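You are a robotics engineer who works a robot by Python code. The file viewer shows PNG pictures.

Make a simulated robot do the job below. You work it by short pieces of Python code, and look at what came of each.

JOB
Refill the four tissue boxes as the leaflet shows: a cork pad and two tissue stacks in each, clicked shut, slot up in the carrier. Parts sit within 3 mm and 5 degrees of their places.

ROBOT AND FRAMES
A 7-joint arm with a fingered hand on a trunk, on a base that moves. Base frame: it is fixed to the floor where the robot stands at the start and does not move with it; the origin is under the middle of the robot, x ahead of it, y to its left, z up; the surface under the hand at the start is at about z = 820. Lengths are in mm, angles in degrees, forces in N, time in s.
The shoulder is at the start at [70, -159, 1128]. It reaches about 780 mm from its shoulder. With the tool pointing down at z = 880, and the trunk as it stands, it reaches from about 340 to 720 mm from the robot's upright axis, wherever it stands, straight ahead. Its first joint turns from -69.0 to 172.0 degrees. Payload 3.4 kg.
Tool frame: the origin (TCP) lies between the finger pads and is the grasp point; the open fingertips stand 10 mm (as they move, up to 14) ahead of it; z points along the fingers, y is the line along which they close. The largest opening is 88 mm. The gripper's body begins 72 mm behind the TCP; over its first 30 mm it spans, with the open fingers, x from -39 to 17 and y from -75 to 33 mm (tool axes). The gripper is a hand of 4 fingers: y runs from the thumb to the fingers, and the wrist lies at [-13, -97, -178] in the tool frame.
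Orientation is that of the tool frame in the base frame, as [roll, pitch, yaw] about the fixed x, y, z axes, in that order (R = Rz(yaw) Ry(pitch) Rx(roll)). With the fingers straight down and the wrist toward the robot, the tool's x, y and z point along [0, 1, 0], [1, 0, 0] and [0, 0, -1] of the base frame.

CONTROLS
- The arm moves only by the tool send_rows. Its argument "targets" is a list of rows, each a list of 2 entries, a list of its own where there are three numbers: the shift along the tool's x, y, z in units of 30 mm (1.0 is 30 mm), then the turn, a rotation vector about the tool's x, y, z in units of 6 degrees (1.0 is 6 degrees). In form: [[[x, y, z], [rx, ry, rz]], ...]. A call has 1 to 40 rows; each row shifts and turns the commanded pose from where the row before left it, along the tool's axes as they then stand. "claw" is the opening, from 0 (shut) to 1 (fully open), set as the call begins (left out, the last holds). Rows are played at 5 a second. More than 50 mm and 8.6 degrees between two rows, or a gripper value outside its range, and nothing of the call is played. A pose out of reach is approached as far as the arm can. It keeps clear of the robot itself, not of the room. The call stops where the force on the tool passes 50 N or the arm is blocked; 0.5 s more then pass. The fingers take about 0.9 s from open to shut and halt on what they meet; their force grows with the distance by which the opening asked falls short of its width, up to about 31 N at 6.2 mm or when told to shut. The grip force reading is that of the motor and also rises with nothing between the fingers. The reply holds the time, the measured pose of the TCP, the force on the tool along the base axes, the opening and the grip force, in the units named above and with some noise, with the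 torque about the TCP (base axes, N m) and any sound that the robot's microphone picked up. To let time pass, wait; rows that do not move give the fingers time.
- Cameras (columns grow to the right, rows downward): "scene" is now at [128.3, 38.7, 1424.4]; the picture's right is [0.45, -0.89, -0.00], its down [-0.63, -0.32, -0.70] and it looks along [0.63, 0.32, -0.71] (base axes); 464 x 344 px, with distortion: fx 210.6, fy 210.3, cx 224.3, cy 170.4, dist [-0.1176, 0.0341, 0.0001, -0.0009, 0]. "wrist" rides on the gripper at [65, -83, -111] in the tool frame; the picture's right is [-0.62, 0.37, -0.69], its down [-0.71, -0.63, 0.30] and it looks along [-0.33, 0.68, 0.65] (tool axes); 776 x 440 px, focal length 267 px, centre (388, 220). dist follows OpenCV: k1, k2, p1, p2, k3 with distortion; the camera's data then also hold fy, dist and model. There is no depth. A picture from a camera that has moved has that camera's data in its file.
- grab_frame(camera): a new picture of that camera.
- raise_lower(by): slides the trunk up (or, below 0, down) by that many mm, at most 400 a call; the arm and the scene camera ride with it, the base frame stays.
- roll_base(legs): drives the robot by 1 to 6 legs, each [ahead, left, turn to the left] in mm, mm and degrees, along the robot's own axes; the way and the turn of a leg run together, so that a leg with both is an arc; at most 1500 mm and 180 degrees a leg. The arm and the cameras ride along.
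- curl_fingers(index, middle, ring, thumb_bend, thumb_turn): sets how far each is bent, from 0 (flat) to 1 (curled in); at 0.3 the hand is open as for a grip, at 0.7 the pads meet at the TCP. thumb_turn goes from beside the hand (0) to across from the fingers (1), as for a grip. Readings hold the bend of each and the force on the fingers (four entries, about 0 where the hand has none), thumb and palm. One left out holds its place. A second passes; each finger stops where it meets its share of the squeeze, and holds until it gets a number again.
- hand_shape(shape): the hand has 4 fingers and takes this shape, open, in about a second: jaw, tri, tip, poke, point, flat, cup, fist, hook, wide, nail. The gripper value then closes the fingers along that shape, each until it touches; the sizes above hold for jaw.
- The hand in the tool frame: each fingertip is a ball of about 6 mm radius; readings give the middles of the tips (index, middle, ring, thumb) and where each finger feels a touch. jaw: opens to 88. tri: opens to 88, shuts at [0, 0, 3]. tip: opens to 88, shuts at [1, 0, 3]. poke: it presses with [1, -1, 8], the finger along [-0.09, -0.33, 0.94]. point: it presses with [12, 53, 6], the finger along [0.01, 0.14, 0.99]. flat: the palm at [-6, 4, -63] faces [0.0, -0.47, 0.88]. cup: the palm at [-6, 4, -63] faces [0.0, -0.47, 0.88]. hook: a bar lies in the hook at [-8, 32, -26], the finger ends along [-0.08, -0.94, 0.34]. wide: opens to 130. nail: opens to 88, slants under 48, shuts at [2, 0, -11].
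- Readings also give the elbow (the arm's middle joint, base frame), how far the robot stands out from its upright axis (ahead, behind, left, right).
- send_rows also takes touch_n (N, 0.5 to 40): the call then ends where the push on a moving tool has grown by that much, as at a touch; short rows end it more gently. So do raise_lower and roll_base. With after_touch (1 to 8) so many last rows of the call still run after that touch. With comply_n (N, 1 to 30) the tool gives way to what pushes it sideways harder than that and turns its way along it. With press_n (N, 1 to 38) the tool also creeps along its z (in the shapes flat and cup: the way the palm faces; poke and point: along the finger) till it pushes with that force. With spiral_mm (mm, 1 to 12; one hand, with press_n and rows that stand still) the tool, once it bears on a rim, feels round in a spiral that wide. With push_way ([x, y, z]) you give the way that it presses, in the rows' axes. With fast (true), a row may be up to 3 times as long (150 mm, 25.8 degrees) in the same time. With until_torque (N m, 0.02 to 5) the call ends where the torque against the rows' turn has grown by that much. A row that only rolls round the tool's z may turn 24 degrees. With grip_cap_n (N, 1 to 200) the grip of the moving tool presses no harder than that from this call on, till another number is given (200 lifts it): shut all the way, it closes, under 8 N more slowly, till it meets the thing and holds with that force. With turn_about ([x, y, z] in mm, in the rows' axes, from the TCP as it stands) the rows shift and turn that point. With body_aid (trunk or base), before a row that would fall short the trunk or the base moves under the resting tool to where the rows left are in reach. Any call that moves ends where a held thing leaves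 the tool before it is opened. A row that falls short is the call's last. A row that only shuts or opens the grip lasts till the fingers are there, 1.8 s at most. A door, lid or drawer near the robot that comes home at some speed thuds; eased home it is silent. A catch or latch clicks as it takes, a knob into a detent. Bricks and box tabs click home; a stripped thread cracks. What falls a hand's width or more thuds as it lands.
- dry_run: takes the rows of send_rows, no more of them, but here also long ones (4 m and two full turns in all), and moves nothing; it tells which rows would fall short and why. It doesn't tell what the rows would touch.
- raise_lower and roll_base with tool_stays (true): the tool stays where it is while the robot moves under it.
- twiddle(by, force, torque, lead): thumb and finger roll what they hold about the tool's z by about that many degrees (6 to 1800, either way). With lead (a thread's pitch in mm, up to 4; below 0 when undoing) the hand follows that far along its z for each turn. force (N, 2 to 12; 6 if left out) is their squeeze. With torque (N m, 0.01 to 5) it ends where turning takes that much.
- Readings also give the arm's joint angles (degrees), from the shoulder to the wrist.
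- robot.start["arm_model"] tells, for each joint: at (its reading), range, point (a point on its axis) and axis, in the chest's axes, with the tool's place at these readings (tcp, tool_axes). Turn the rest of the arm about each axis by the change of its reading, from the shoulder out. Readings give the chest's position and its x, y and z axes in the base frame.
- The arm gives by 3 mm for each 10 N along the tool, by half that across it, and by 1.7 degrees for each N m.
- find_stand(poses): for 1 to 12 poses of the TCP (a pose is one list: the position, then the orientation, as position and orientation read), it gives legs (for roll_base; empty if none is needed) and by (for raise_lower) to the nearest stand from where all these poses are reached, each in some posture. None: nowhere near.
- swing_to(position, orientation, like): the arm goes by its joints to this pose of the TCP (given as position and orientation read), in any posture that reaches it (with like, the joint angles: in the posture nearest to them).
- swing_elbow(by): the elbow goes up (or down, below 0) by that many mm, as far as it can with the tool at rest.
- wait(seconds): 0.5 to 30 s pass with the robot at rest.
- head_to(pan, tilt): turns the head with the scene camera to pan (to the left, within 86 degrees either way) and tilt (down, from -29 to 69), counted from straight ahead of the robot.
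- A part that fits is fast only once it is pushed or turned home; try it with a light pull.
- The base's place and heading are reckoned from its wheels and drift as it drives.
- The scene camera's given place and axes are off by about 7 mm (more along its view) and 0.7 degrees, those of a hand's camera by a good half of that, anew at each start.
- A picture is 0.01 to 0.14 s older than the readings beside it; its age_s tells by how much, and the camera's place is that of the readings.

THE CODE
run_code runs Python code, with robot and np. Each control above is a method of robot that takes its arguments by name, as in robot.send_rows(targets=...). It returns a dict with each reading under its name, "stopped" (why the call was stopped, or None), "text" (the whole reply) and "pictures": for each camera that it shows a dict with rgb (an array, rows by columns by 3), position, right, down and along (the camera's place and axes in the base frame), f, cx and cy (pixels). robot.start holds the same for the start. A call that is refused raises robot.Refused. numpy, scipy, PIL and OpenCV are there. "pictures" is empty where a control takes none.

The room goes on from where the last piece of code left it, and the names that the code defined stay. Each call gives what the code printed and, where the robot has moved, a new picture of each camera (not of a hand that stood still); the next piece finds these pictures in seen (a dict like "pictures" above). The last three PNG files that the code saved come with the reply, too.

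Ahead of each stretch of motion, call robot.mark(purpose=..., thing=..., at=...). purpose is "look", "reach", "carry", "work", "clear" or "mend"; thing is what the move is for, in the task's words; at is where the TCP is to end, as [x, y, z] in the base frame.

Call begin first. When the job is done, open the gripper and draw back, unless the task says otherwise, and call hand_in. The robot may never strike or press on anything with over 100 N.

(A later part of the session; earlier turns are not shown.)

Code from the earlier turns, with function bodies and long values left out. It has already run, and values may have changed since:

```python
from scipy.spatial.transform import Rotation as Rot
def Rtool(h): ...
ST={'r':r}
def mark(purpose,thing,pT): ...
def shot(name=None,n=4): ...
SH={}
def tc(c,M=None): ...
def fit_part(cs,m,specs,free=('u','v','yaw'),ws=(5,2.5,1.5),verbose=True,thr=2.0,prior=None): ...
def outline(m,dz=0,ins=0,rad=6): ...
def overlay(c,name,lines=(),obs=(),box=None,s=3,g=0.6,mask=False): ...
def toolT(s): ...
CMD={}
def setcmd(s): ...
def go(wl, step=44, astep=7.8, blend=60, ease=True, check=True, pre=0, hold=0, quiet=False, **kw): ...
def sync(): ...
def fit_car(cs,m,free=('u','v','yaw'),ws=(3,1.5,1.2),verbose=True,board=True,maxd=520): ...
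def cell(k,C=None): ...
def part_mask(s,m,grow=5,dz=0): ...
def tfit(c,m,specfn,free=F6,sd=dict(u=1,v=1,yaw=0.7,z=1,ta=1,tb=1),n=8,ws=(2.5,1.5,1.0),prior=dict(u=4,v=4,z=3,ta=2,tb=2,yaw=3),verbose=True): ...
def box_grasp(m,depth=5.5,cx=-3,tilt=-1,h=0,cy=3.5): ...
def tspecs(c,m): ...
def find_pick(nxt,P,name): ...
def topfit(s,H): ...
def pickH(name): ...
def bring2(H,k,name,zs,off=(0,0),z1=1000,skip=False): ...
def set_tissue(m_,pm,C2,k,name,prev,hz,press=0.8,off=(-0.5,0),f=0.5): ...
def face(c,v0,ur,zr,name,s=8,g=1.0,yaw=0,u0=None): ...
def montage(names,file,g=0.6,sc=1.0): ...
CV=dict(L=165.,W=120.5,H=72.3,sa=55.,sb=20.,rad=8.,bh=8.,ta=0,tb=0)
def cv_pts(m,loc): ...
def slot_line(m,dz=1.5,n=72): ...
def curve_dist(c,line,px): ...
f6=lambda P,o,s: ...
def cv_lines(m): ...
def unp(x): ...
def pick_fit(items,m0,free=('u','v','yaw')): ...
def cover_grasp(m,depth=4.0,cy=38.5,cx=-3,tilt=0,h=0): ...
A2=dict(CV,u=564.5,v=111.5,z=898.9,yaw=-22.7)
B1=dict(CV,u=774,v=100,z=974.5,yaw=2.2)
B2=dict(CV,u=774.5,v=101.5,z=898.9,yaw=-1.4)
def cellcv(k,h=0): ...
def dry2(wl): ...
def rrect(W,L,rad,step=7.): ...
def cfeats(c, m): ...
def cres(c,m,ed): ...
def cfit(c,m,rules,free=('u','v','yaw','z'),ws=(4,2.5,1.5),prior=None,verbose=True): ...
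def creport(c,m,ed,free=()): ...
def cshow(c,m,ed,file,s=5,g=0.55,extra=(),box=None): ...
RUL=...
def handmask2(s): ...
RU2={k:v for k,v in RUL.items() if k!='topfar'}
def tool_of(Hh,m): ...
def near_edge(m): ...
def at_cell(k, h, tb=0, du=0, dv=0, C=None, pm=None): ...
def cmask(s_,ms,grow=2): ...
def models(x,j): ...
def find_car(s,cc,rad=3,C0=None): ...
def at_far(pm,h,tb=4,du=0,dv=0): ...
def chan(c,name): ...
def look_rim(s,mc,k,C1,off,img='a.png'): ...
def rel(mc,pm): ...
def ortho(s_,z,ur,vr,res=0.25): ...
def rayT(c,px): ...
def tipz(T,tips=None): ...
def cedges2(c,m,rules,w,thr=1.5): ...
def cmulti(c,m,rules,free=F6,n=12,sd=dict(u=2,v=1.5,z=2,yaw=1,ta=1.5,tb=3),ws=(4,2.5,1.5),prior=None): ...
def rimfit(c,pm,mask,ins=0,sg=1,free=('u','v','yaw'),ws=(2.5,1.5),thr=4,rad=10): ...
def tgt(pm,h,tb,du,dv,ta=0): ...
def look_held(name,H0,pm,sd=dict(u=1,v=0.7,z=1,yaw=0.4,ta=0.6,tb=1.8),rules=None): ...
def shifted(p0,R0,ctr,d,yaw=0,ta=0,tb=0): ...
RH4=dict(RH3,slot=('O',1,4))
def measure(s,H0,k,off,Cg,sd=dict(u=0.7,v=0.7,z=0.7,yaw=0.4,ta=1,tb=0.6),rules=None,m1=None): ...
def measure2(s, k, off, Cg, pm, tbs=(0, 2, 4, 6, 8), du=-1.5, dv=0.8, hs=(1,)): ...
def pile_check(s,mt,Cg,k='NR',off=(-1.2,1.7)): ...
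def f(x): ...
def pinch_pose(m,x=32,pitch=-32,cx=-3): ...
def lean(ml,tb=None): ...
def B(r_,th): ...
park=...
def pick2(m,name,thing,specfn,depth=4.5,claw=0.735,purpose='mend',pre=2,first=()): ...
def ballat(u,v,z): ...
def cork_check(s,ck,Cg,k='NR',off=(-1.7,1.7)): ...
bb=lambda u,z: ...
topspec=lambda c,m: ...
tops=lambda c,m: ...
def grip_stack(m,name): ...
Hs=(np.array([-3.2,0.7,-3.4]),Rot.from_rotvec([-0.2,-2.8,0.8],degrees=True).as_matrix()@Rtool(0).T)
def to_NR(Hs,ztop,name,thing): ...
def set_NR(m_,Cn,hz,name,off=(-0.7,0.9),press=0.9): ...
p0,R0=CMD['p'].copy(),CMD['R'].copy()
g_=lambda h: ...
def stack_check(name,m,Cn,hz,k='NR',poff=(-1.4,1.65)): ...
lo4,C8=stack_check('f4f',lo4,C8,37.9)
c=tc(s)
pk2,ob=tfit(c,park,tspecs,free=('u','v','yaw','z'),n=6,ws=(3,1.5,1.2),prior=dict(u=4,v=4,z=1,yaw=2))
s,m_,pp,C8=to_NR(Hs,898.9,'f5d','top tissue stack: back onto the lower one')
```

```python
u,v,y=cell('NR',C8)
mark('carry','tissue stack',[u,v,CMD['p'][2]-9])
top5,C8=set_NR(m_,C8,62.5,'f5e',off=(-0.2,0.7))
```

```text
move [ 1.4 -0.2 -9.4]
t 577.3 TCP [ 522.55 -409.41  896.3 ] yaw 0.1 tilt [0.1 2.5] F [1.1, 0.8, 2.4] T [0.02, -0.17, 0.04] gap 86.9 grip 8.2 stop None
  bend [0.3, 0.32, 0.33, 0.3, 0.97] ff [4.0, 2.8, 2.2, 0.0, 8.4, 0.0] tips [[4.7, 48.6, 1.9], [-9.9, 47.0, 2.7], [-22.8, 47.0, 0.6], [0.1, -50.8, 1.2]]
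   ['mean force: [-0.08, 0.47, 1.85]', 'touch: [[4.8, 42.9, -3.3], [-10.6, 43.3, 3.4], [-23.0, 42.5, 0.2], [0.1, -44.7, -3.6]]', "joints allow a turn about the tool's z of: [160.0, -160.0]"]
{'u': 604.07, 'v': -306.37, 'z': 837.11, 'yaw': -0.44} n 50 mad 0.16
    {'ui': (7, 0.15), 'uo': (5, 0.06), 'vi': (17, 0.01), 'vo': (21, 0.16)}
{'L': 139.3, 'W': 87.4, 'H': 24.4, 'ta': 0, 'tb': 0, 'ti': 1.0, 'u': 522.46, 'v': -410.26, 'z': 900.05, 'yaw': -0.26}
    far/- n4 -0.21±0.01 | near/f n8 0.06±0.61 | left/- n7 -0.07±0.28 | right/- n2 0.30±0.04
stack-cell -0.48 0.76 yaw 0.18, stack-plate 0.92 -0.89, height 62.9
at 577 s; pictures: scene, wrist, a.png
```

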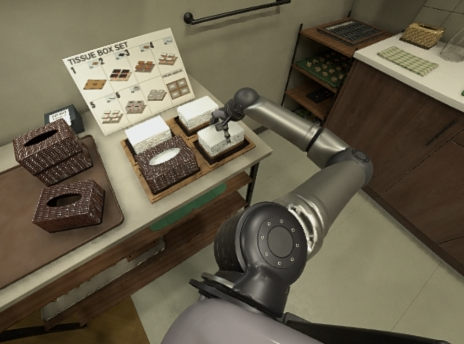

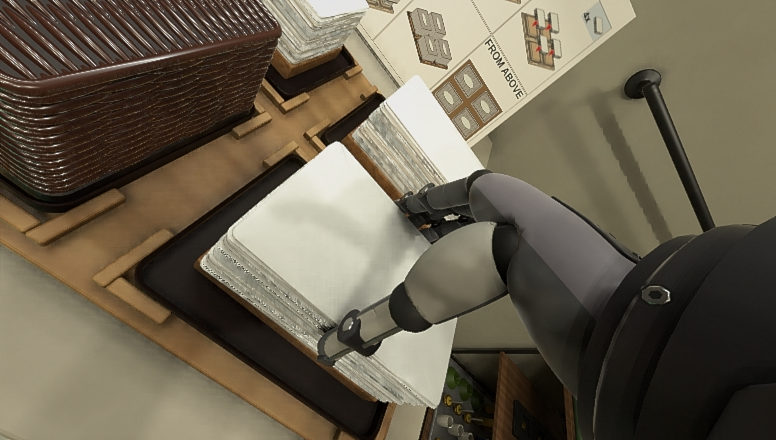

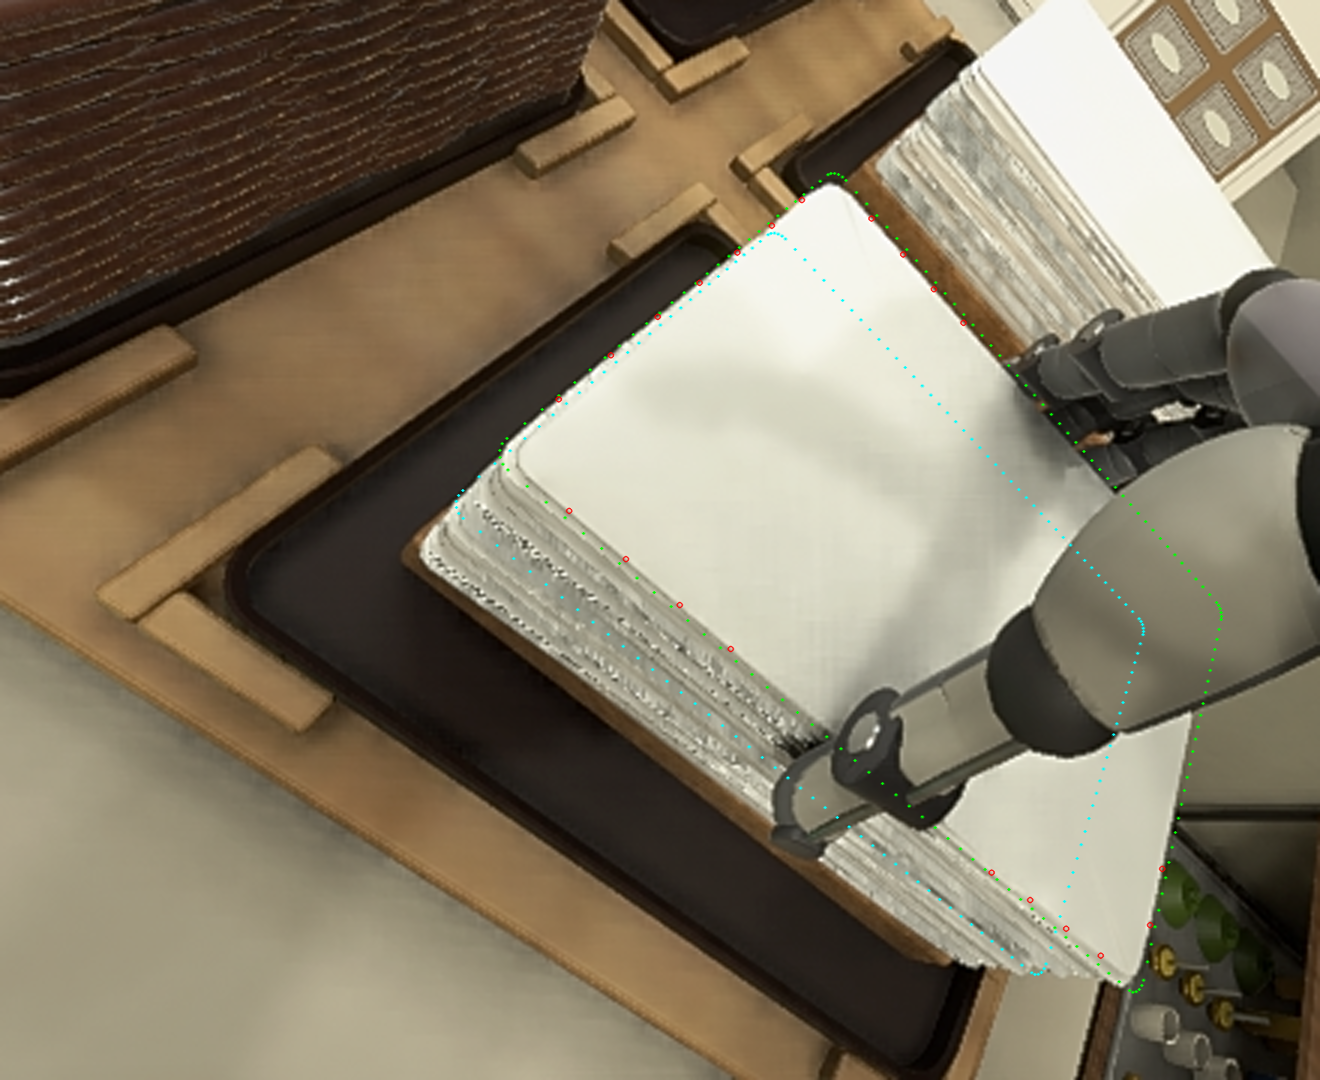

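```python
p0,R0=CMD['p'].copy(),CMD['R'].copy()
mark('clear','tissue stack',p0+[0,0,40])
r=go([(p0+[0,0,40],R0)],step=22,pre=2,claw=0.74)
top5,C8=stack_check('f5f',top5,C8,62.5)
print(CV); print(A2); print(B1); print(B2)
print(RUL);print(RU2);print(RH4)
```

```text
t 580.4 TCP [ 523.19 -410.83  934.7 ] yaw -0.1 tilt [-0.1  2.6] F [0.0, -0.7, -0.1] T [-0.03, -0.02, 0.01] gap 94.5 grip 0.1 stop None
  bend [0.28, 0.27, 0.27, 0.38, 0.97] ff [0.0, 0.0, 0.0, 0.1, 0.1, 0.0] tips [[6.0, 52.7, 0.7], [-9.6, 53.5, 0.7], [-23.5, 55.0, -2.0], [-0.1, -54.1, 0.3]]
   ["joints allow a turn about the tool's z of: [110.0, -170.0]"]
{'u': 603.91, 'v': -308.3, 'z': 836.94, 'yaw': -0.48} n 54 mad 0.17
    {'ui': (8, -0.01), 'uo': (6, -0.13), 'vi': (18, 0.1), 'vo': (22, -0.01)}
{'L': 139.3, 'W': 87.4, 'H': 24.4, 'ta': 0, 'tb': 0, 'ti': 1.0, 'u': 521.93, 'v': -412.18, 'z': 900.22, 'yaw': -0.07}
    far/- n11 0.04±0.03 | near/f n8 -0.12±0.35 | left/- n7 -0.02±0.26 | right/- n2 -0.17±0.02
   inliers 26
stack-cell -0.78 0.70 yaw 0.41, stack-plate 0.62 -0.95, height 63.3
{'L': 157.5, 'W': 112.9, 'H': 76.4, 'sa': 51.8, 'sb': 20.9, 'rad': 7.8, 'bh': 10.0, 'ta': 0, 'tb': 0, 'Lb': 163.2, 'Wb': 118.7, 'radb': 7.8, 'rt': 2.0, 'rs': 1.7}
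{'L': 159.7, 'W': 115.0, 'H': 75.6, 'sa': 52.0, 'sb': 20.1, 'rad': 6.0, 'bh': 10.0, 'ta': 0, 'tb': 0, 'Lb': 165.3, 'Wb': 120.6, 'radb': 8.0, 'u': 564.5, 'v': 111.5, 'z': 898.9, 'yaw': -22.7}
{'L': 159.7, 'W': 115.0, 'H': 75.6, 'sa': 52.0, 'sb': 20.1, 'rad': 6.0, 'bh': 10.0, 'ta': 0, 'tb': 0, 'Lb': 165.3, 'Wb': 120.6, 'radb': 8.0, 'u': 774, 'v': 100, 'z': 974.5, 'yaw': 2.2}
{'L': 159.7, 'W': 115.0, 'H': 75.6, 'sa': 52.0, 'sb': 20.1, 'rad': 6.0, 'bh': 10.0, 'ta': 0, 'tb': 0, 'Lb': 165.3, 'Wb': 120.6, 'radb': 8.0, 'u': 774.5, 'v': 101.5, 'z': 898.9, 'yaw': -1.4}
{'slot': ('G', -1), 'topleft': ('G', 1), 'botleft': ('G', 1), 'topright': ('G', 1), 'topfar': ('G', 1), 'botnear': ('G', 1), 'botcnear': ('G', 1), 'botcright': ('G', 1), 'topcright': ('G', 1)}
{'slot': ('G', -1), 'topleft': ('G', 1), 'botleft': ('G', 1), 'topright': ('G', 1), 'botnear': ('G', 1), 'botcnear': ('G', 1), 'botcright': ('G', 1), 'topcright': ('G', 1)}
{'slot': ('O', 1, 4), 'topleft': ('O', 1, 6), 'topright': ('O', 1, 6), 'topfar': ('O', 1, 6), 'topcfar': ('O', 1), 'topcleft': ('O', 1), 'botnear': ('G', -1, 6), 'botcnear': ('G', -1), 'botcright': ('G', 1), 'topcright': ('O', 0)}
at 580 s; pictures: scene, wrist, b.png
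```

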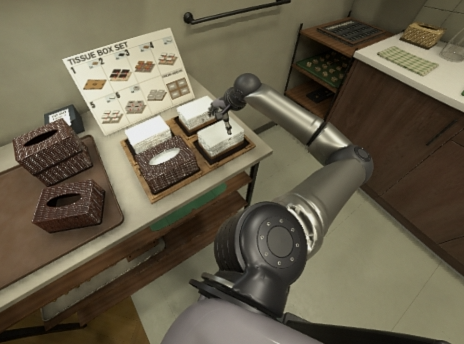

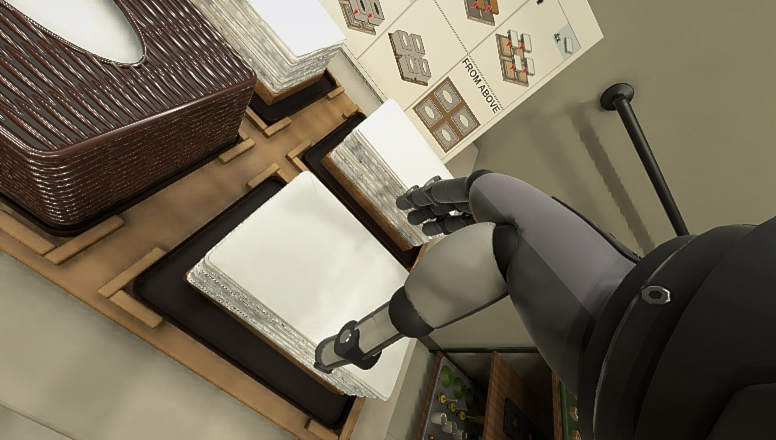

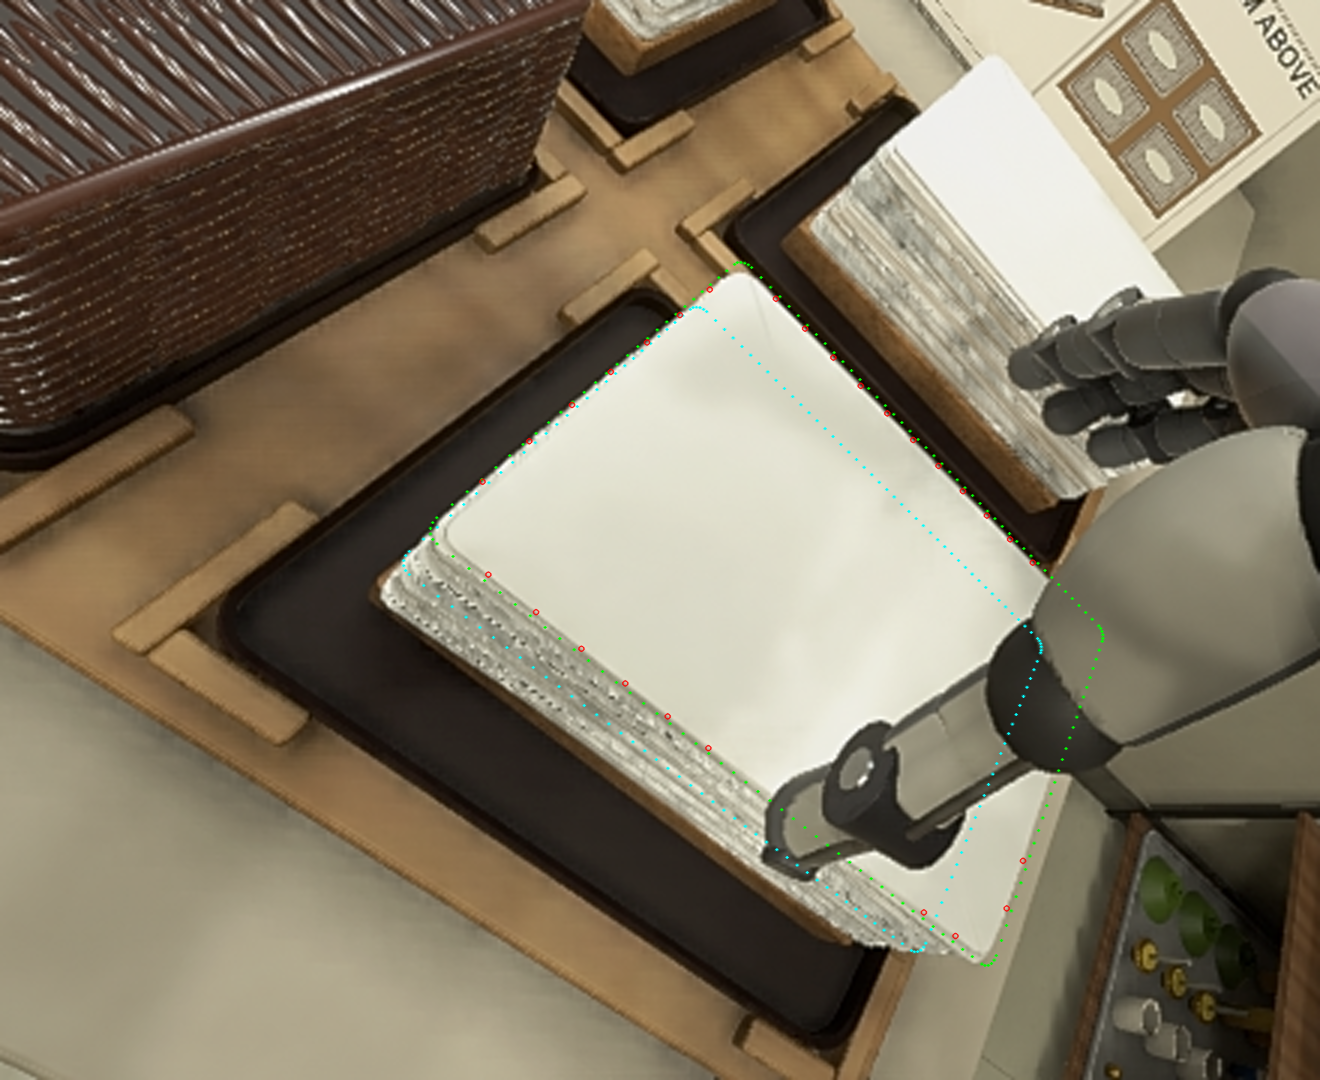

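```python
ks=list(SH.keys());print(ks[-70:])
for k in ks[-60:]:
    s_=SH[k];r_=s_['r']
    try:
        p,R=toolT(s_)
        print(k,'t',r_.get('time'),p.round(1),Rot.from_matrix(R@Rtool(0).T).as_rotvec(degrees=True).round(1),'gap',r_.get('opening'),'tips',r_['fingertips'])
    except Exception as e: print(k,e)
print(ST['r'].keys());print(ST['r']['text'])
```

```text
.0, 2.8], [-22.9, 17.4, -0.6], [0.1, -20.2, 1.1]]
c1g t 476.6 [ 484.8 -410.   914.5] [ 3.3 16.9 -2.1] gap None tips [[5.5, 16.2, 2.9], [-8.7, 12.0, 2.8], [-22.9, 17.4, -0.6], [0.1, -20.2, 1.1]]
c1h t 477.7 [ 480.7 -410.8  913.3] [ 3.5 16.9 -2.1] gap None tips [[5.5, 16.2, 2.9], [-8.7, 12.0, 2.8], [-22.9, 17.4, -0.6], [0.1, -20.2, 1.1]]
c1i t 479.2 [ 482.5 -410.3  912. ] [ 3.4 16.7 -2.1] gap None tips [[4.5, 14.1, 2.6], [-9.0, 11.0, 3.1], [-22.9, 17.4, -0.6], [1.0, -20.9, 1.7]]
c1j t 481.1 [ 510.4 -426.1  989.4] [ 3.6 17.  -2. ] gap None tips [[5.7, 15.3, 2.6], [-9.2, 11.1, 2.3], [-22.9, 17.4, -0.6], [0.8, -20.4, 2.0]]
c1k t 484.0 [ 488.5 -203.7  925.3] [ 1.9 20.9 -2.4] gap None tips [[5.7, 15.3, 2.6], [-9.2, 11.1, 2.3], [-22.9, 17.4, -0.6], [-0.5, -18.8, 3.3]]
c1l t 486.4 [ 491.4 -203.6  920.5] [ 1.1 24.3 -2.5] gap None tips [[5.7, 15.3, 2.6], [-9.2, 11.1, 2.3], [-22.9, 17.4, -0.6], [-0.5, -18.8, 3.3]]
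c1m t 488.3 [ 489.7 -200.9  917.8] [ 1.1 24.3 -2.6] gap None tips [[5.7, 15.3, 2.6], [-9.2, 11.1, 2.3], [-22.9, 17.4, -0.6], [0.5, -18.4, 2.1]]
c1n t 491.0 [ 491.3 -200.8  918.5] [ 1.1 26.  -3. ] gap None tips [[5.7, 15.3, 2.6], [-9.2, 11.1, 2.3], [-22.9, 17.4, -0.6], [1.5, -19.1, 1.8]]
c1o t 492.5 [ 497.5 -201.8  920.3] [ 1.2 26.1 -3. ] gap None tips [[5.7, 15.3, 2.6], [-9.2, 11.1, 2.3], [-22.9, 17.4, -0.6], [1.3, -21.6, 1.6]]
c1p t 493.5 [ 498.1 -201.8  920. ] [ 1.2 25.9 -3. ] gap None tips [[5.8, 15.7, 3.0], [-9.2, 11.1, 2.3], [-22.9, 17.4, -0.6], [-1.8, -32.9, 2.2]]
c1q t 496.9 [ 509.9 -201.3  920.4] [ 1.2 25.9 -2.9] gap None tips [[4.6, 14.6, 3.2], [-9.2, 11.1, 2.3], [-22.9, 17.4, -0.6], [-5.0, -52.9, -0.8]]
c1r t 498.2 [ 514.7 -200.8  921.7] [ 1.2 25.9 -3. ] gap None tips [[4.6, 14.6, 3.2], [-9.2, 11.1, 2.3], [-22.7, 16.1, 0.5], [-5.0, -52.9, -0.8]]
c1s t 500.3 [ 526.3 -202.1  936.8] [ 0.1  0.3 -0.9] gap None tips [[4.6, 14.6, 3.2], [-9.2, 11.1, 2.3], [-22.0, 18.0, -0.1], [-5.0, -52.9, -0.8]]
c1t t 502.5 [ 525.6 -199.5  918.8] [-0.1 -0.4 -0.9] gap None tips [[5.1, 45.5, 3.7], [-9.2, 44.7, 3.3], [-23.2, 45.2, 0.5], [0.2, -46.1, 2.1]]
c1u t 503.9 [ 525.7 -199.8  919.5] [-0.2 -1.3 -1. ] gap None tips [[5.1, 45.5, 3.7], [-9.2, 44.7, 3.3], [-23.2, 45.2, 0.5], [0.4, -45.8, 3.4]]
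f1a t 507.0 [ 519.1 -409.7  921.2] [ 0.1  0.  -0.9] gap None tips [[4.7, 56.1, -0.8], [-9.7, 56.7, -0.2], [-22.1, 56.8, -3.8], [-0.5, -57.0, -3.3]]
f1b t 508.7 [ 517.1 -407.   894.9] [-0.1 -0.9 -2. ] gap None tips [[4.6, 53.1, 0.4], [-9.1, 54.1, 0.8], [-23.6, 54.3, -2.7], [1.1, -55.8, -2.0]]
f1c t 510.8 [ 517.2 -406.9  894.8] [-0.1 -0.9 -2. ] gap None tips [[4.6, 22.9, 3.7], [-8.9, 24.8, 3.5], [-23.1, 24.9, 0.7], [0.1, -45.5, 1.9]]
f1d t 510.8 [ 517.2 -406.9  894.8] [-0.1 -0.9 -2. ] gap None tips [[4.6, 22.9, 3.7], [-8.9, 24.8, 3.5], [-23.1, 24.9, 0.7], [0.1, -45.5, 1.9]]
f1e t 512.6 [ 517.5 -407.6  895.4] [-0.1 -0.6 -2. ] gap None tips [[4.7, 1.4, 3.2], [-9.3, 3.7, 1.3], [-23.1, 0.7, 0.9], [-0.6, -44.1, 2.2]]
f1f t 513.6 [ 517.1 -407.9  893.9] [-0.2 -0.7 -2. ] gap None tips [[4.7, 1.4, 3.2], [-8.9, 7.0, 2.0], [-23.2, 3.7, 0.7], [0.0, -44.9, 1.8]]
f1g t 515.1 [ 517.3 -408.   893.6] [-0.2 -0.8 -2. ] gap None tips [[5.4, 8.9, 5.4], [-8.6, 16.6, 3.0], [-22.2, 11.2, 0.1], [0.0, -44.9, 1.8]]
f1h t 518.7 [ 512.4 -404.3  905.2] [ 0.2 21.8 -1.3] gap None tips [[4.9, 27.1, 5.0], [-8.5, 28.7, 4.4], [-22.8, 30.7, 1.0], [0.0, -44.9, 1.8]]
f1i t 520.2 [ 510.  -404.7  901.5] [ 0.5 31.1 -1.6] gap None tips [[4.9, 23.0, 4.0], [-8.8, 24.1, 2.6], [-22.8, 25.0, 0.3], [-0.2, -24.4, 3.1]]
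f1j t 521.8 [ 510.2 -404.5  901.6] [ 0.5 31.2 -1.6] gap None tips [[5.1, 13.5, 3.9], [-10.1, 14.4, 4.2], [-22.7, 15.9, 0.3], [0.1, -20.2, 2.1]]
f1k t 523.3 [ 504.8 -403.7  916.1] [ 0.4 31.1 -1.7] gap None tips [[4.7, 14.3, 2.8], [-10.7, 14.5, 3.7], [-22.8, 15.2, 0.1], [0.1, -20.2, 2.1]]
f1l t 525.9 [ 532.2 -200.6  998.3] [ 0.1 31.1 -0.8] gap None tips [[4.0, 13.4, 3.7], [-8.7, 12.6, 3.4], [-22.7, 14.3, 0.4], [0.1, -20.2, 2.1]]
f1m t 531.2 [ 570.4 -201.   946.4] [-0.2 31.2  0.1] gap None tips [[5.3, 24.1, 4.3], [-10.4, 24.1, 2.7], [-22.8, 25.4, 1.2], [-0.4, -25.9, 2.2]]
f2a t 533.6 [ 545.8 -407.1  918. ] [ 0.2 -0.8 -1.4] gap None tips [[5.2, 57.4, -1.2], [-9.3, 58.8, -1.4], [-23.0, 58.8, -4.3], [-0.3, -58.5, -3.3]]
f2b t 536.1 [ 546.1 -408.1  869.9] [-0.1 -1.2 -1.4] gap None tips [[5.1, 50.4, 1.5], [-9.4, 54.1, 2.7], [-22.9, 54.0, -1.7], [1.2, -54.0, -1.5]]
f2c t 538.7 [ 547.9 -409.2  884.1] [-0.1 -1.2 -1.4] gap None tips [[4.8, 49.3, 1.7], [-9.9, 47.3, 2.5], [-22.8, 47.4, 0.2], [0.1, -50.9, 0.5]]
f2d t 542.8 [ 528.2 -200.9  957.1] [2.2 0.2 1.2] gap None tips [[5.8, 47.8, 2.6], [-9.9, 47.2, 3.6], [-22.8, 47.4, 0.2], [0.1, -52.0, 1.6]]
f2e t 544.9 [ 528.3 -200.7  989.8] [2.2 0.4 1.3] gap None tips [[5.6, 49.7, 2.3], [-9.4, 52.2, 2.1], [-24.3, 54.1, -2.6], [-0.4, -54.6, -0.7]]
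f3a t 547.5 [ 550.8 -409.3  877.1] [ 0.  12.1 -0.8] gap None tips [[5.6, 34.8, 3.8], [-8.6, 34.7, 2.9], [-23.3, 36.0, -0.2], [0.4, -35.3, 2.1]]
f3b t 550.0 [ 538.1 -408.3  858. ] [ 0.  12.2 -0.8] gap None tips [[5.6, 34.8, 3.8], [-8.6, 34.7, 2.9], [-23.3, 36.0, -0.2], [0.4, -35.3, 2.1]]
f4a t 553.8 [ 524.8 -200.9  981.8] [-0.1 -0.9  1.5] gap None tips [[4.9, 53.9, -0.1], [-9.6, 54.0, 1.2], [-23.8, 55.6, -2.1], [0.0, -54.5, -1.5]]
f4b t 555.1 [ 524.4 -201.8  954.6] [ 0.  -0.9  1. ] gap None tips [[4.9, 53.9, -0.1], [-9.6, 54.0, 1.2], [-23.8, 55.6, -2.1], [0.0, -54.5, -1.5]]
f4c t 557.5 [ 524.4 -201.1  970.5] [-0.1 -0.9  1.1] gap None tips [[4.7, 49.2, 2.3], [-8.8, 46.1, 3.5], [-22.6, 47.8, -0.1], [-0.5, -51.2, 0.8]]
f4d t 561.1 [ 524.3 -408.2  876.3] [ 2.8 -0.4  0.2] gap None tips [[4.7, 49.2, 2.3], [-8.8, 46.1, 3.5], [-22.3, 46.7, -0.4], [-0.5, -51.2, 0.8]]
f4e t 562.7 [ 520.5 -407.3  872.6] [ 3.1 -0.2  0.1] gap None tips [[4.7, 49.2, 2.3], [-8.8, 46.1, 3.5], [-22.3, 46.7, -0.4], [-0.5, -51.2, 0.8]]
f4f t 565.5 [ 522.3 -406.8  912.7] [ 3.1 -0.   0.2] gap None tips [[5.5, 53.8, -0.2], [-9.8, 54.0, 1.0], [-24.0, 54.7, -1.9], [0.0, -54.2, -1.0]]
f5a t 568.1 [ 529.5 -200.   956.6] [ 0.2 -0.7  0.3] gap None tips [[5.5, 53.8, -0.2], [-9.8, 54.0, 1.0], [-24.0, 54.7, -1.9], [0.0, -54.2, -1.0]]
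f5b t 569.4 [ 529.3 -201.3  929.6] [-0.1 -1.1  0.2] gap None tips [[5.5, 53.8, -0.2], [-9.8, 54.0, 1.0], [-24.0, 54.7, -1.9], [0.0, -54.2, -1.0]]
f5c t 572.0 [ 529.8 -201.2  944.2] [-0.  -1.   0.2] gap None tips [[5.3, 48.8, 1.7], [-9.9, 47.0, 2.7], [-22.8, 47.0, 0.6], [-0.1, -52.5, 0.9]]
f5d t 575.6 [ 521.2 -408.8  904.5] [ 2.8  0.2 -0. ] gap None tips [[5.2, 49.2, 3.6], [-9.9, 47.0, 2.7], [-22.8, 47.0, 0.6], [0.1, -50.8, 1.2]]
f5e t 577.3 [ 522.2 -407.1  896.5] [ 2.6 -0.2  0. ] gap None tips [[4.7, 48.6, 1.9], [-9.9, 47.0, 2.7], [-22.8, 47.0, 0.6], [0.1, -50.8, 1.2]]
f5f t 580.4 [ 522.4 -409.5  935.4] [ 2.7  0.3 -0. ] gap None tips [[6.0, 52.7, 0.7], [-9.6, 53.5, 0.7], [-23.5, 55.0, -2.0], [-0.1, -54.1, 0.3]]
dict_keys(['stopped', 'text', 'time', 'position', 'orientation', 'wrist_force', 'ft_torque', 'finger_gap', 'finger_force', 'shape', 'bend', 'finger forces', 'fingertips', 'joint angles', 'elbow', "joints allow a turn about the tool's z of", 'trunk travel left (down, up)', 'robot x, y, heading', 'stands out', 'chest position', 'chest axes', 'head pan, tilt', 'pictures'])
time: 580.4
position: [614.4, -255.0, 934.7]
orientation: [-179.9, -2.6, 105.5]
wrist_force: [0.0, -0.7, -0.1]
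ft_torque: [-0.03, -0.02, 0.01]
finger_gap: 94.5
finger_force: 0.1
shape: wide
bend: [0.28, 0.27, 0.27, 0.38, 0.97]
finger forces: [0.0, 0.0, 0.0, 0.1, 0.1, 0.0]
fingertips: [[6.0, 52.7, 0.7], [-9.6, 53.5, 0.7], [-23.5, 55.0, -2.0], [-0.1, -54.1, 0.3]]
joint angles: [112.7, 124.0, 77.0, 108.4, -107.9, -63.4, 17.1]
elbow: [260.1, -422.8, 1069.6]
joints allow a turn about the tool's z of: [110.0, -170.0]
trunk travel left (down, up): [-751.0, 89.0]
robot x, y, heading: [6.8, -100.2, 45.5]
stands out: [372.0, 255.0, 263.0, 600.0]
chest position: [9.8, -102.8, 1126.0]
chest axes: [[0.699, 0.7151, 0.0005], [-0.7151, 0.699, 0.002], [0.0011, -0.0018, 1.0]]
head pan, tilt: [-65.0, 54.9]
at 580 s; pictures: none, as the robot has not moved
```

```python
for k in [k for k in ks if k.startswith('c1') or k.startswith('c0')]:
    s_=SH[k];r_=s_['r'];p,R=toolT(s_)
    print(k,r_.get('time'),p.round(1),Rot.from_matrix(R@Rtool(0).T).as_rotvec(degrees=True).round(1),r_['shape'],'gap',r_['finger_gap'],'F',r_['finger_force'],r_['finger forces'],'\n    tips',r_['fingertips'],'\n    touch',r_.get('touch'),r_['bend'])
from PIL import Image
ims=[SH[k]['rgb'][:, 150:600] for k in [k for k in ks if k.startswith('c1')][:6]]
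Image.fromarray(np.vstack([np.hstack(ims[:3]),np.hstack(ims[3:6])])).save('a.png')
```

```text
c1_ 454.5 [ 522.8 -408.7  935.7] [ 0.6 -0.4  0. ] wide gap 102.9 F 0.1 [0.1, 0.0, 0.0, 0.1, 0.1, 0.1] 
    tips [[5.4, 56.8, -2.0], [-9.7, 56.0, -0.3], [-24.0, 58.0, -4.0], [-0.1, -57.8, -3.5]] 
    touch None [0.26, 0.26, 0.24, 0.03, 1.0]
c10 458.0 [ 578.3  100.5 1026.9] [  0.2   0.3 -18.1] wide gap 54.1 F 0.1 [0.0, 0.1, 0.0, 0.0, 0.0, 0.1] 
    tips [[5.1, 31.2, 3.6], [-9.3, 31.7, 4.3], [-22.8, 32.2, -0.3], [-0.1, -33.2, 3.0]] 
    touch None [0.46, 0.46, 0.46, 0.45, 1.0]
c1a 459.3 [ 531.7  126.4 1026.9] [  0.3   0.2 -18.6] wide gap 54.1 F 0.0 [0.0, 0.0, 0.0, 0.1, 0.0, 0.0] 
    tips [[5.1, 31.2, 3.6], [-9.3, 31.7, 4.3], [-22.8, 32.2, -0.3], [-0.1, -33.2, 3.0]] 
    touch None [0.46, 0.46, 0.46, 0.45, 1.0]
c1b 462.7 [525.2 126.  972.5] [ -0.1  -0.1 -18.5] wide gap 54.1 F 0.0 [0.0, 0.0, 0.0, 0.0, 0.1, 0.1] 
    tips [[5.1, 31.2, 3.6], [-9.3, 31.7, 4.3], [-22.8, 32.2, -0.3], [-0.1, -33.2, 3.0]] 
    touch None [0.46, 0.46, 0.46, 0.45, 1.0]
c1b2 464.8 [525.3 125.8 972.1] [ -0.1  -0.  -18.5] wide gap 27.7 F 10.1 [4.5, 0.3, 0.5, 0.0, 6.1, 0.0] 
    tips [[4.7, 17.2, 3.2], [-10.1, 14.6, 2.3], [-23.0, 20.7, -0.1], [-0.7, -20.3, 2.2]] 
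    touch [[6.5, 20.3, -7.9], None, [-25.6, 22.4, -9.3], [0.0, -15.7, 0.2]] [0.6, 0.63, 0.57, 0.54, 1.0]
c1c 466.4 [525.4 125.2 992.5] [ -0.   -0.  -18.6] wide gap 23.8 F 9.8 [5.5, 0.2, 0.8, 0.0, 7.5, 0.0] 
    tips [[3.8, 16.1, 2.9], [-7.8, 12.3, 2.1], [-22.4, 17.1, -1.3], [-0.7, -20.3, 2.2]] 
    touch [[5.1, 19.9, -8.2], None, [-24.8, 20.8, -10.4], [0.3, -15.9, 2.0]] [0.62, 0.66, 0.61, 0.57, 1.0]
c1c2 466.4 [525.4 125.2 992.5] [ -0.   -0.  -18.6] wide gap 23.8 F 9.8 [5.5, 0.2, 0.8, 0.0, 7.5, 0.0] 
    tips [[3.8, 16.1, 2.9], [-7.8, 12.3, 2.1], [-22.4, 17.1, -1.3], [-0.7, -20.3, 2.2]] 
    touch [[5.1, 19.9, -8.2], None, [-24.8, 20.8, -10.4], [0.3, -15.9, 2.0]] [0.62, 0.66, 0.61, 0.57, 1.0]
c1c3 468.0 [ 522.7  112.3 1002.4] [  3.2   5.4 -14.3] wide gap 23.0 F 6.3 [4.1, 0.0, 0.5, 0.1, 4.7, 0.0] 
    tips [[5.5, 16.2, 2.9], [-8.9, 12.4, 2.8], [-24.3, 18.1, -0.6], [-0.8, -20.7, 1.9]] 
    touch [[5.4, 19.7, -8.6], None, [-24.7, 21.1, -9.9], [-0.7, -17.1, 2.0]] [0.61, 0.64, 0.6, 0.57, 1.0]
c1d 472.4 [ 474.4 -411.6  988.8] [ 2.8  6.9 -0.9] wide gap 21.9 F 5.7 [4.4, 0.0, 0.4, 0.1, 4.7, 0.0] 
    tips [[5.5, 16.2, 2.9], [-8.9, 12.4, 2.8], [-22.9, 17.4, -0.6], [0.7, -20.6, 3.1]] 
    touch [[6.6, 19.6, -8.0], None, [-25.4, 21.5, -9.7], [1.1, -16.4, 1.8]] [0.61, 0.64, 0.6, 0.58, 1.0]
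c1e 474.3 [ 484.4 -410.1  922.2] [ 3.7 17.1 -0.6] wide gap 23.5 F 5.8 [4.2, 0.0, 0.4, 0.0, 4.4, 0.0] 
    tips [[5.5, 16.2, 2.9], [-8.9, 12.4, 2.8], [-22.9, 17.4, -0.6], [-0.6, -21.3, 2.4]] 
    touch [[6.0, 20.4, -8.2], None, [-23.7, 21.4, -10.1], [-0.5, -16.6, 0.5]] [0.61, 0.64, 0.6, 0.56, 1.0]
c1f 476.6 [ 484.8 -410.   914.5] [ 3.3 16.9 -2.1] wide gap 21.0 F 5.9 [5.4, 0.4, 0.1, 0.0, 5.9, 0.0] 
    tips [[5.5, 16.2, 2.9], [-8.7, 12.0, 2.8], [-22.9, 17.4, -0.6], [0.1, -20.2, 1.1]] 
    touch [[5.9, 18.5, -9.1], [-10.5, 20.2, -10.7], None, [0.0, -15.7, 0.8]] [0.61, 0.65, 0.6, 0.59, 1.0]
c1g 476.6 [ 484.8 -410.   914.5] [ 3.3 16.9 -2.1] wide gap 21.0 F 5.9 [5.4, 0.4, 0.1, 0.0, 5.9, 0.0] 
    tips [[5.5, 16.2, 2.9], [-8.7, 12.0, 2.8], [-22.9, 17.4, -0.6], [0.1, -20.2, 1.1]] 
    touch [[5.9, 18.5, -9.1], [-10.5, 20.2, -10.7], None, [0.0, -15.7, 0.8]] [0.61, 0.65, 0.6, 0.59, 1.0]
c1h 477.7 [ 480.7 -410.8  913.3] [ 3.5 16.9 -2.1] wide gap 20.9 F 6.4 [7.6, 0.3, 0.1, 0.0, 6.0, 0.0] 
    tips [[5.5, 16.2, 2.9], [-8.7, 12.0, 2.8], [-22.9, 17.4, -0.6], [0.1, -20.2, 1.1]] 
    touch [[6.0, 19.1, -9.2], [-10.0, 20.4, -9.2], None, [-0.2, -15.5, 1.1]] [0.61, 0.65, 0.6, 0.6, 1.0]
c1i 479.2 [ 482.5 -410.3  912. ] [ 3.4 16.7 -2.1] wide gap 22.2 F 6.0 [9.1, 0.1, 0.0, 0.0, 5.6, 0.1] 
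    tips [[4.5, 14.1, 2.6], [-9.0, 11.0, 3.1], [-22.9, 17.4, -0.6], [1.0, -20.9, 1.7]] 
    touch [[5.6, 19.6, -9.7], None, None, [1.3, -16.8, 1.1]] [0.64, 0.66, 0.6, 0.57, 1.0]
c1j 481.1 [ 510.4 -426.1  989.4] [ 3.6 17.  -2. ] wide gap 22.4 F 5.6 [4.5, 0.7, 0.2, 0.0, 5.5, 0.0] 
    tips [[5.7, 15.3, 2.6], [-9.2, 11.1, 2.3], [-22.9, 17.4, -0.6], [0.8, -20.4, 2.0]] 
    touch [[6.4, 19.0, -9.2], [-9.4, 20.4, -10.0], None, [-0.2, -15.6, 1.6]] [0.62, 0.66, 0.6, 0.58, 1.0]
c1k 484.0 [ 488.5 -203.7  925.3] [ 1.9 20.9 -2.4] wide gap 19.9 F 5.8 [4.4, 0.6, 0.1, 0.0, 5.1, 0.0] 
    tips [[5.7, 15.3, 2.6], [-9.2, 11.1, 2.3], [-22.9, 17.4, -0.6], [-0.5, -18.8, 3.3]] 
    touch [[6.1, 18.7, -10.4], [-10.0, 19.7, -10.8], None, [1.6, -15.1, 1.2]] [0.62, 0.66, 0.6, 0.59, 1.0]
c1l 486.4 [ 491.4 -203.6  920.5] [ 1.1 24.3 -2.5] wide gap 19.9 F 6.2 [4.2, 0.5, 0.0, 0.0, 5.0, 0.0] 
    tips [[5.7, 15.3, 2.6], [-9.2, 11.1, 2.3], [-22.9, 17.4, -0.6], [-0.5, -18.8, 3.3]] 
    touch [[6.5, 18.8, -10.9], [-10.5, 20.6, -10.9], None, [0.6, -15.8, 1.3]] [0.62, 0.66, 0.6, 0.59, 1.0]
c1m 488.3 [ 489.7 -200.9  917.8] [ 1.1 24.3 -2.6] wide gap 20.3 F 6.2 [4.4, 0.3, 0.0, 0.0, 5.1, 0.1] 
    tips [[5.7, 15.3, 2.6], [-9.2, 11.1, 2.3], [-22.9, 17.4, -0.6], [0.5, -18.4, 2.1]] 
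    touch [[6.6, 19.6, -10.7], None, None, [0.8, -15.1, 0.6]] [0.62, 0.66, 0.6, 0.59, 1.0]
c1n 491.0 [ 491.3 -200.8  918.5] [ 1.1 26.  -3. ] wide gap 20.8 F 5.9 [4.7, 0.3, 0.1, 0.0, 5.2, 0.1] 
    tips [[5.7, 15.3, 2.6], [-9.2, 11.1, 2.3], [-22.9, 17.4, -0.6], [1.5, -19.1, 1.8]] 
    touch [[5.8, 18.9, -11.0], [-9.2, 19.5, -12.0], None, [0.8, -15.3, 1.2]] [0.62, 0.66, 0.6, 0.58, 1.0]
c1o 492.5 [ 497.5 -201.8  920.3] [ 1.2 26.1 -3. ] wide gap 21.1 F 6.2 [4.2, 0.4, 0.1, 0.1, 5.8, 0.0] 
    tips [[5.7, 15.3, 2.6], [-9.2, 11.1, 2.3], [-22.9, 17.4, -0.6], [1.3, -21.6, 1.6]] 
    touch [[5.8, 19.1, -10.4], [-10.2, 20.2, -11.6], None, [1.5, -16.2, 0.6]] [0.62, 0.66, 0.6, 0.58, 1.0]
c1p 493.5 [ 498.1 -201.8  920. ] [ 1.2 25.9 -3. ] fingers gap 34.4 F 0.2 [0.3, 0.2, 0.1, 0.1, 0.0, 0.1] 
    tips [[5.8, 15.7, 3.0], [-9.2, 11.1, 2.3], [-22.9, 17.4, -0.6], [-1.8, -32.9, 2.2]] 
    touch [[5.8, 15.8, -8.1], None, None, None] [0.61, 0.67, 0.6, 0.51, 1.0]
c1q 496.9 [ 509.9 -201.3  920.4] [ 1.2 25.9 -2.9] fingers gap 52.7 F 0.3 [0.1, 0.4, 0.1, 0.1, 0.0, 0.1] 
    tips [[4.6, 14.6, 3.2], [-9.2, 11.1, 2.3], [-22.9, 17.4, -0.6], [-5.0, -52.9, -0.8]] 
    touch [None, [-8.3, 7.4, -2.0], None, None] [0.62, 0.67, 0.6, 0.34, 1.0]
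c1r 498.2 [ 514.7 -200.8  921.7] [ 1.2 25.9 -3. ] fingers gap 52.3 F 0.4 [0.1, 0.0, 0.2, 0.0, 0.1, 0.1] 
    tips [[4.6, 14.6, 3.2], [-9.2, 11.1, 2.3], [-22.7, 16.1, 0.5], [-5.0, -52.9, -0.8]] 
    touch None [0.62, 0.67, 0.6, 0.34, 1.0]
c1s 500.3 [ 526.3 -202.1  936.8] [ 0.1  0.3 -0.9] fingers gap 52.4 F 0.2 [0.1, 0.0, 0.0, 0.0, 0.0, 0.0] 
    tips [[4.6, 14.6, 3.2], [-9.2, 11.1, 2.3], [-22.0, 18.0, -0.1], [-5.0, -52.9, -0.8]] 
    touch None [0.62, 0.67, 0.6, 0.34, 1.0]
c1t 502.5 [ 525.6 -199.5  918.8] [-0.1 -0.4 -0.9] wide gap 77.2 F 0.0 [0.1, 3.4, 0.0, 0.0, 0.2, 0.0] 
    tips [[5.1, 45.5, 3.7], [-9.2, 44.7, 3.3], [-23.2, 45.2, 0.5], [0.2, -46.1, 2.1]] 
    touch [None, [-6.9, 46.8, 10.6], None, None] [0.34, 0.34, 0.35, 0.36, 0.98]
c1u 503.9 [ 525.7 -199.8  919.5] [-0.2 -1.3 -1. ] wide gap 79.3 F 0.0 [0.0, 10.4, 0.0, 0.0, 2.7, 0.1] 
    tips [[5.1, 45.5, 3.7], [-9.2, 44.7, 3.3], [-23.2, 45.2, 0.5], [0.4, -45.8, 3.4]] 
    touch [None, [-7.4, 45.5, 10.8], None, [-0.7, -46.0, 8.1]] [0.34, 0.35, 0.35, 0.33, 0.98]
at 580 s; pictures: a.png
```

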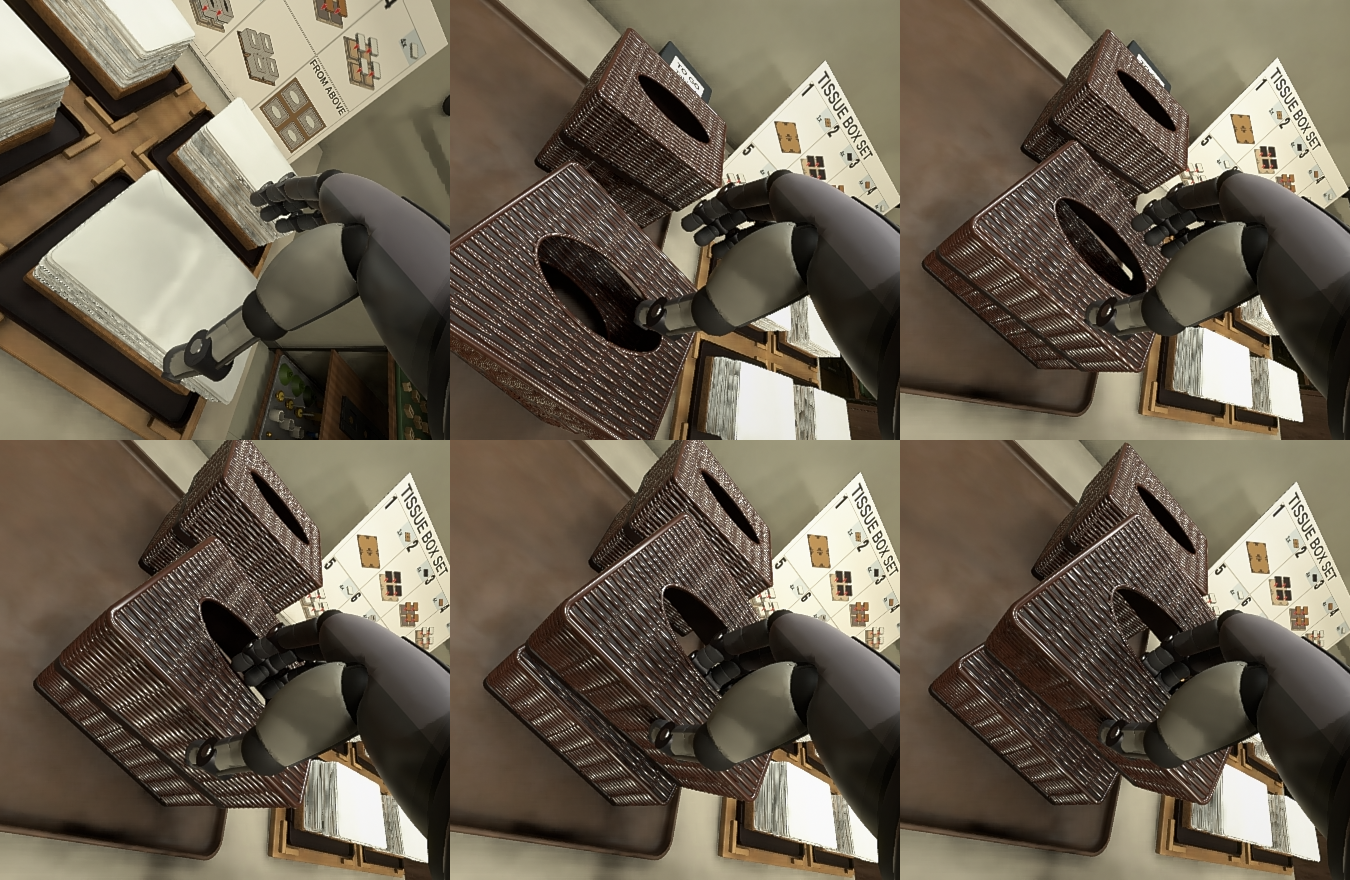

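```python
A2=dict(CV,u=562,v=112,z=899.7,yaw=-22.7);B1=dict(CV,u=773,v=100,z=976,yaw=2.2);B2=dict(CV,u=773.5,v=101.5,z=899.7,yaw=-1.4)
sync();p0,R0=CMD['p'].copy(),CMD['R'].copy()
g=cover_grasp(A2,depth=2,h=55)
mark('reach','box cover',cover_grasp(A2,depth=2)[0])
r=go([(np.array([523,-330,955.]),Rtool(-3)),g],claw=0.41,grip_cap_n=200,hold=1)
s=shot('c2a',6);s['mask']=handmask2(s);c=tc(s)
mA,ed=cmulti(c,A2,RU2,free=('u','v','yaw','z'),n=12,sd=dict(u=2,v=2,z=1,yaw=1),prior=dict(z=1.5))
cshow(c,mA,ed,'b.png',s=4,box=(120,60,480,400),g=0.6)
```

```text
t 584.5 TCP [527.35 129.14 952.5 ] yaw -22.5 tilt [-0.02  0.22] F [-0.4, 0.3, 0.4] T [0.02, 0.0, 0.0] gap 52.7 grip 0.1 stop None
  bend [0.46, 0.47, 0.46, 0.46, 1.0] ff [0.1, 0.0, 0.0, 0.0, 0.1, 0.1] tips [[4.3, 32.6, 2.6], [-9.2, 31.6, 3.7], [-23.0, 33.1, 0.2], [0.5, -32.7, 2.3]]
   ["joints allow a turn about the tool's z of: [60.0, -170.0]"]
{'u': 559.73, 'v': 113.01, 'yaw': -22.68, 'z': 901.62} inl 68
    topleft n14 0.11±0.21 | botcnear n3 -0.14±0.02 | botnear n20 -0.02±0.03 | botcright n1 0.27±0.00 | topright n1 0.81±0.00 | slot n32 0.00±0.21
at 585 s; pictures: scene, wrist, b.png
```

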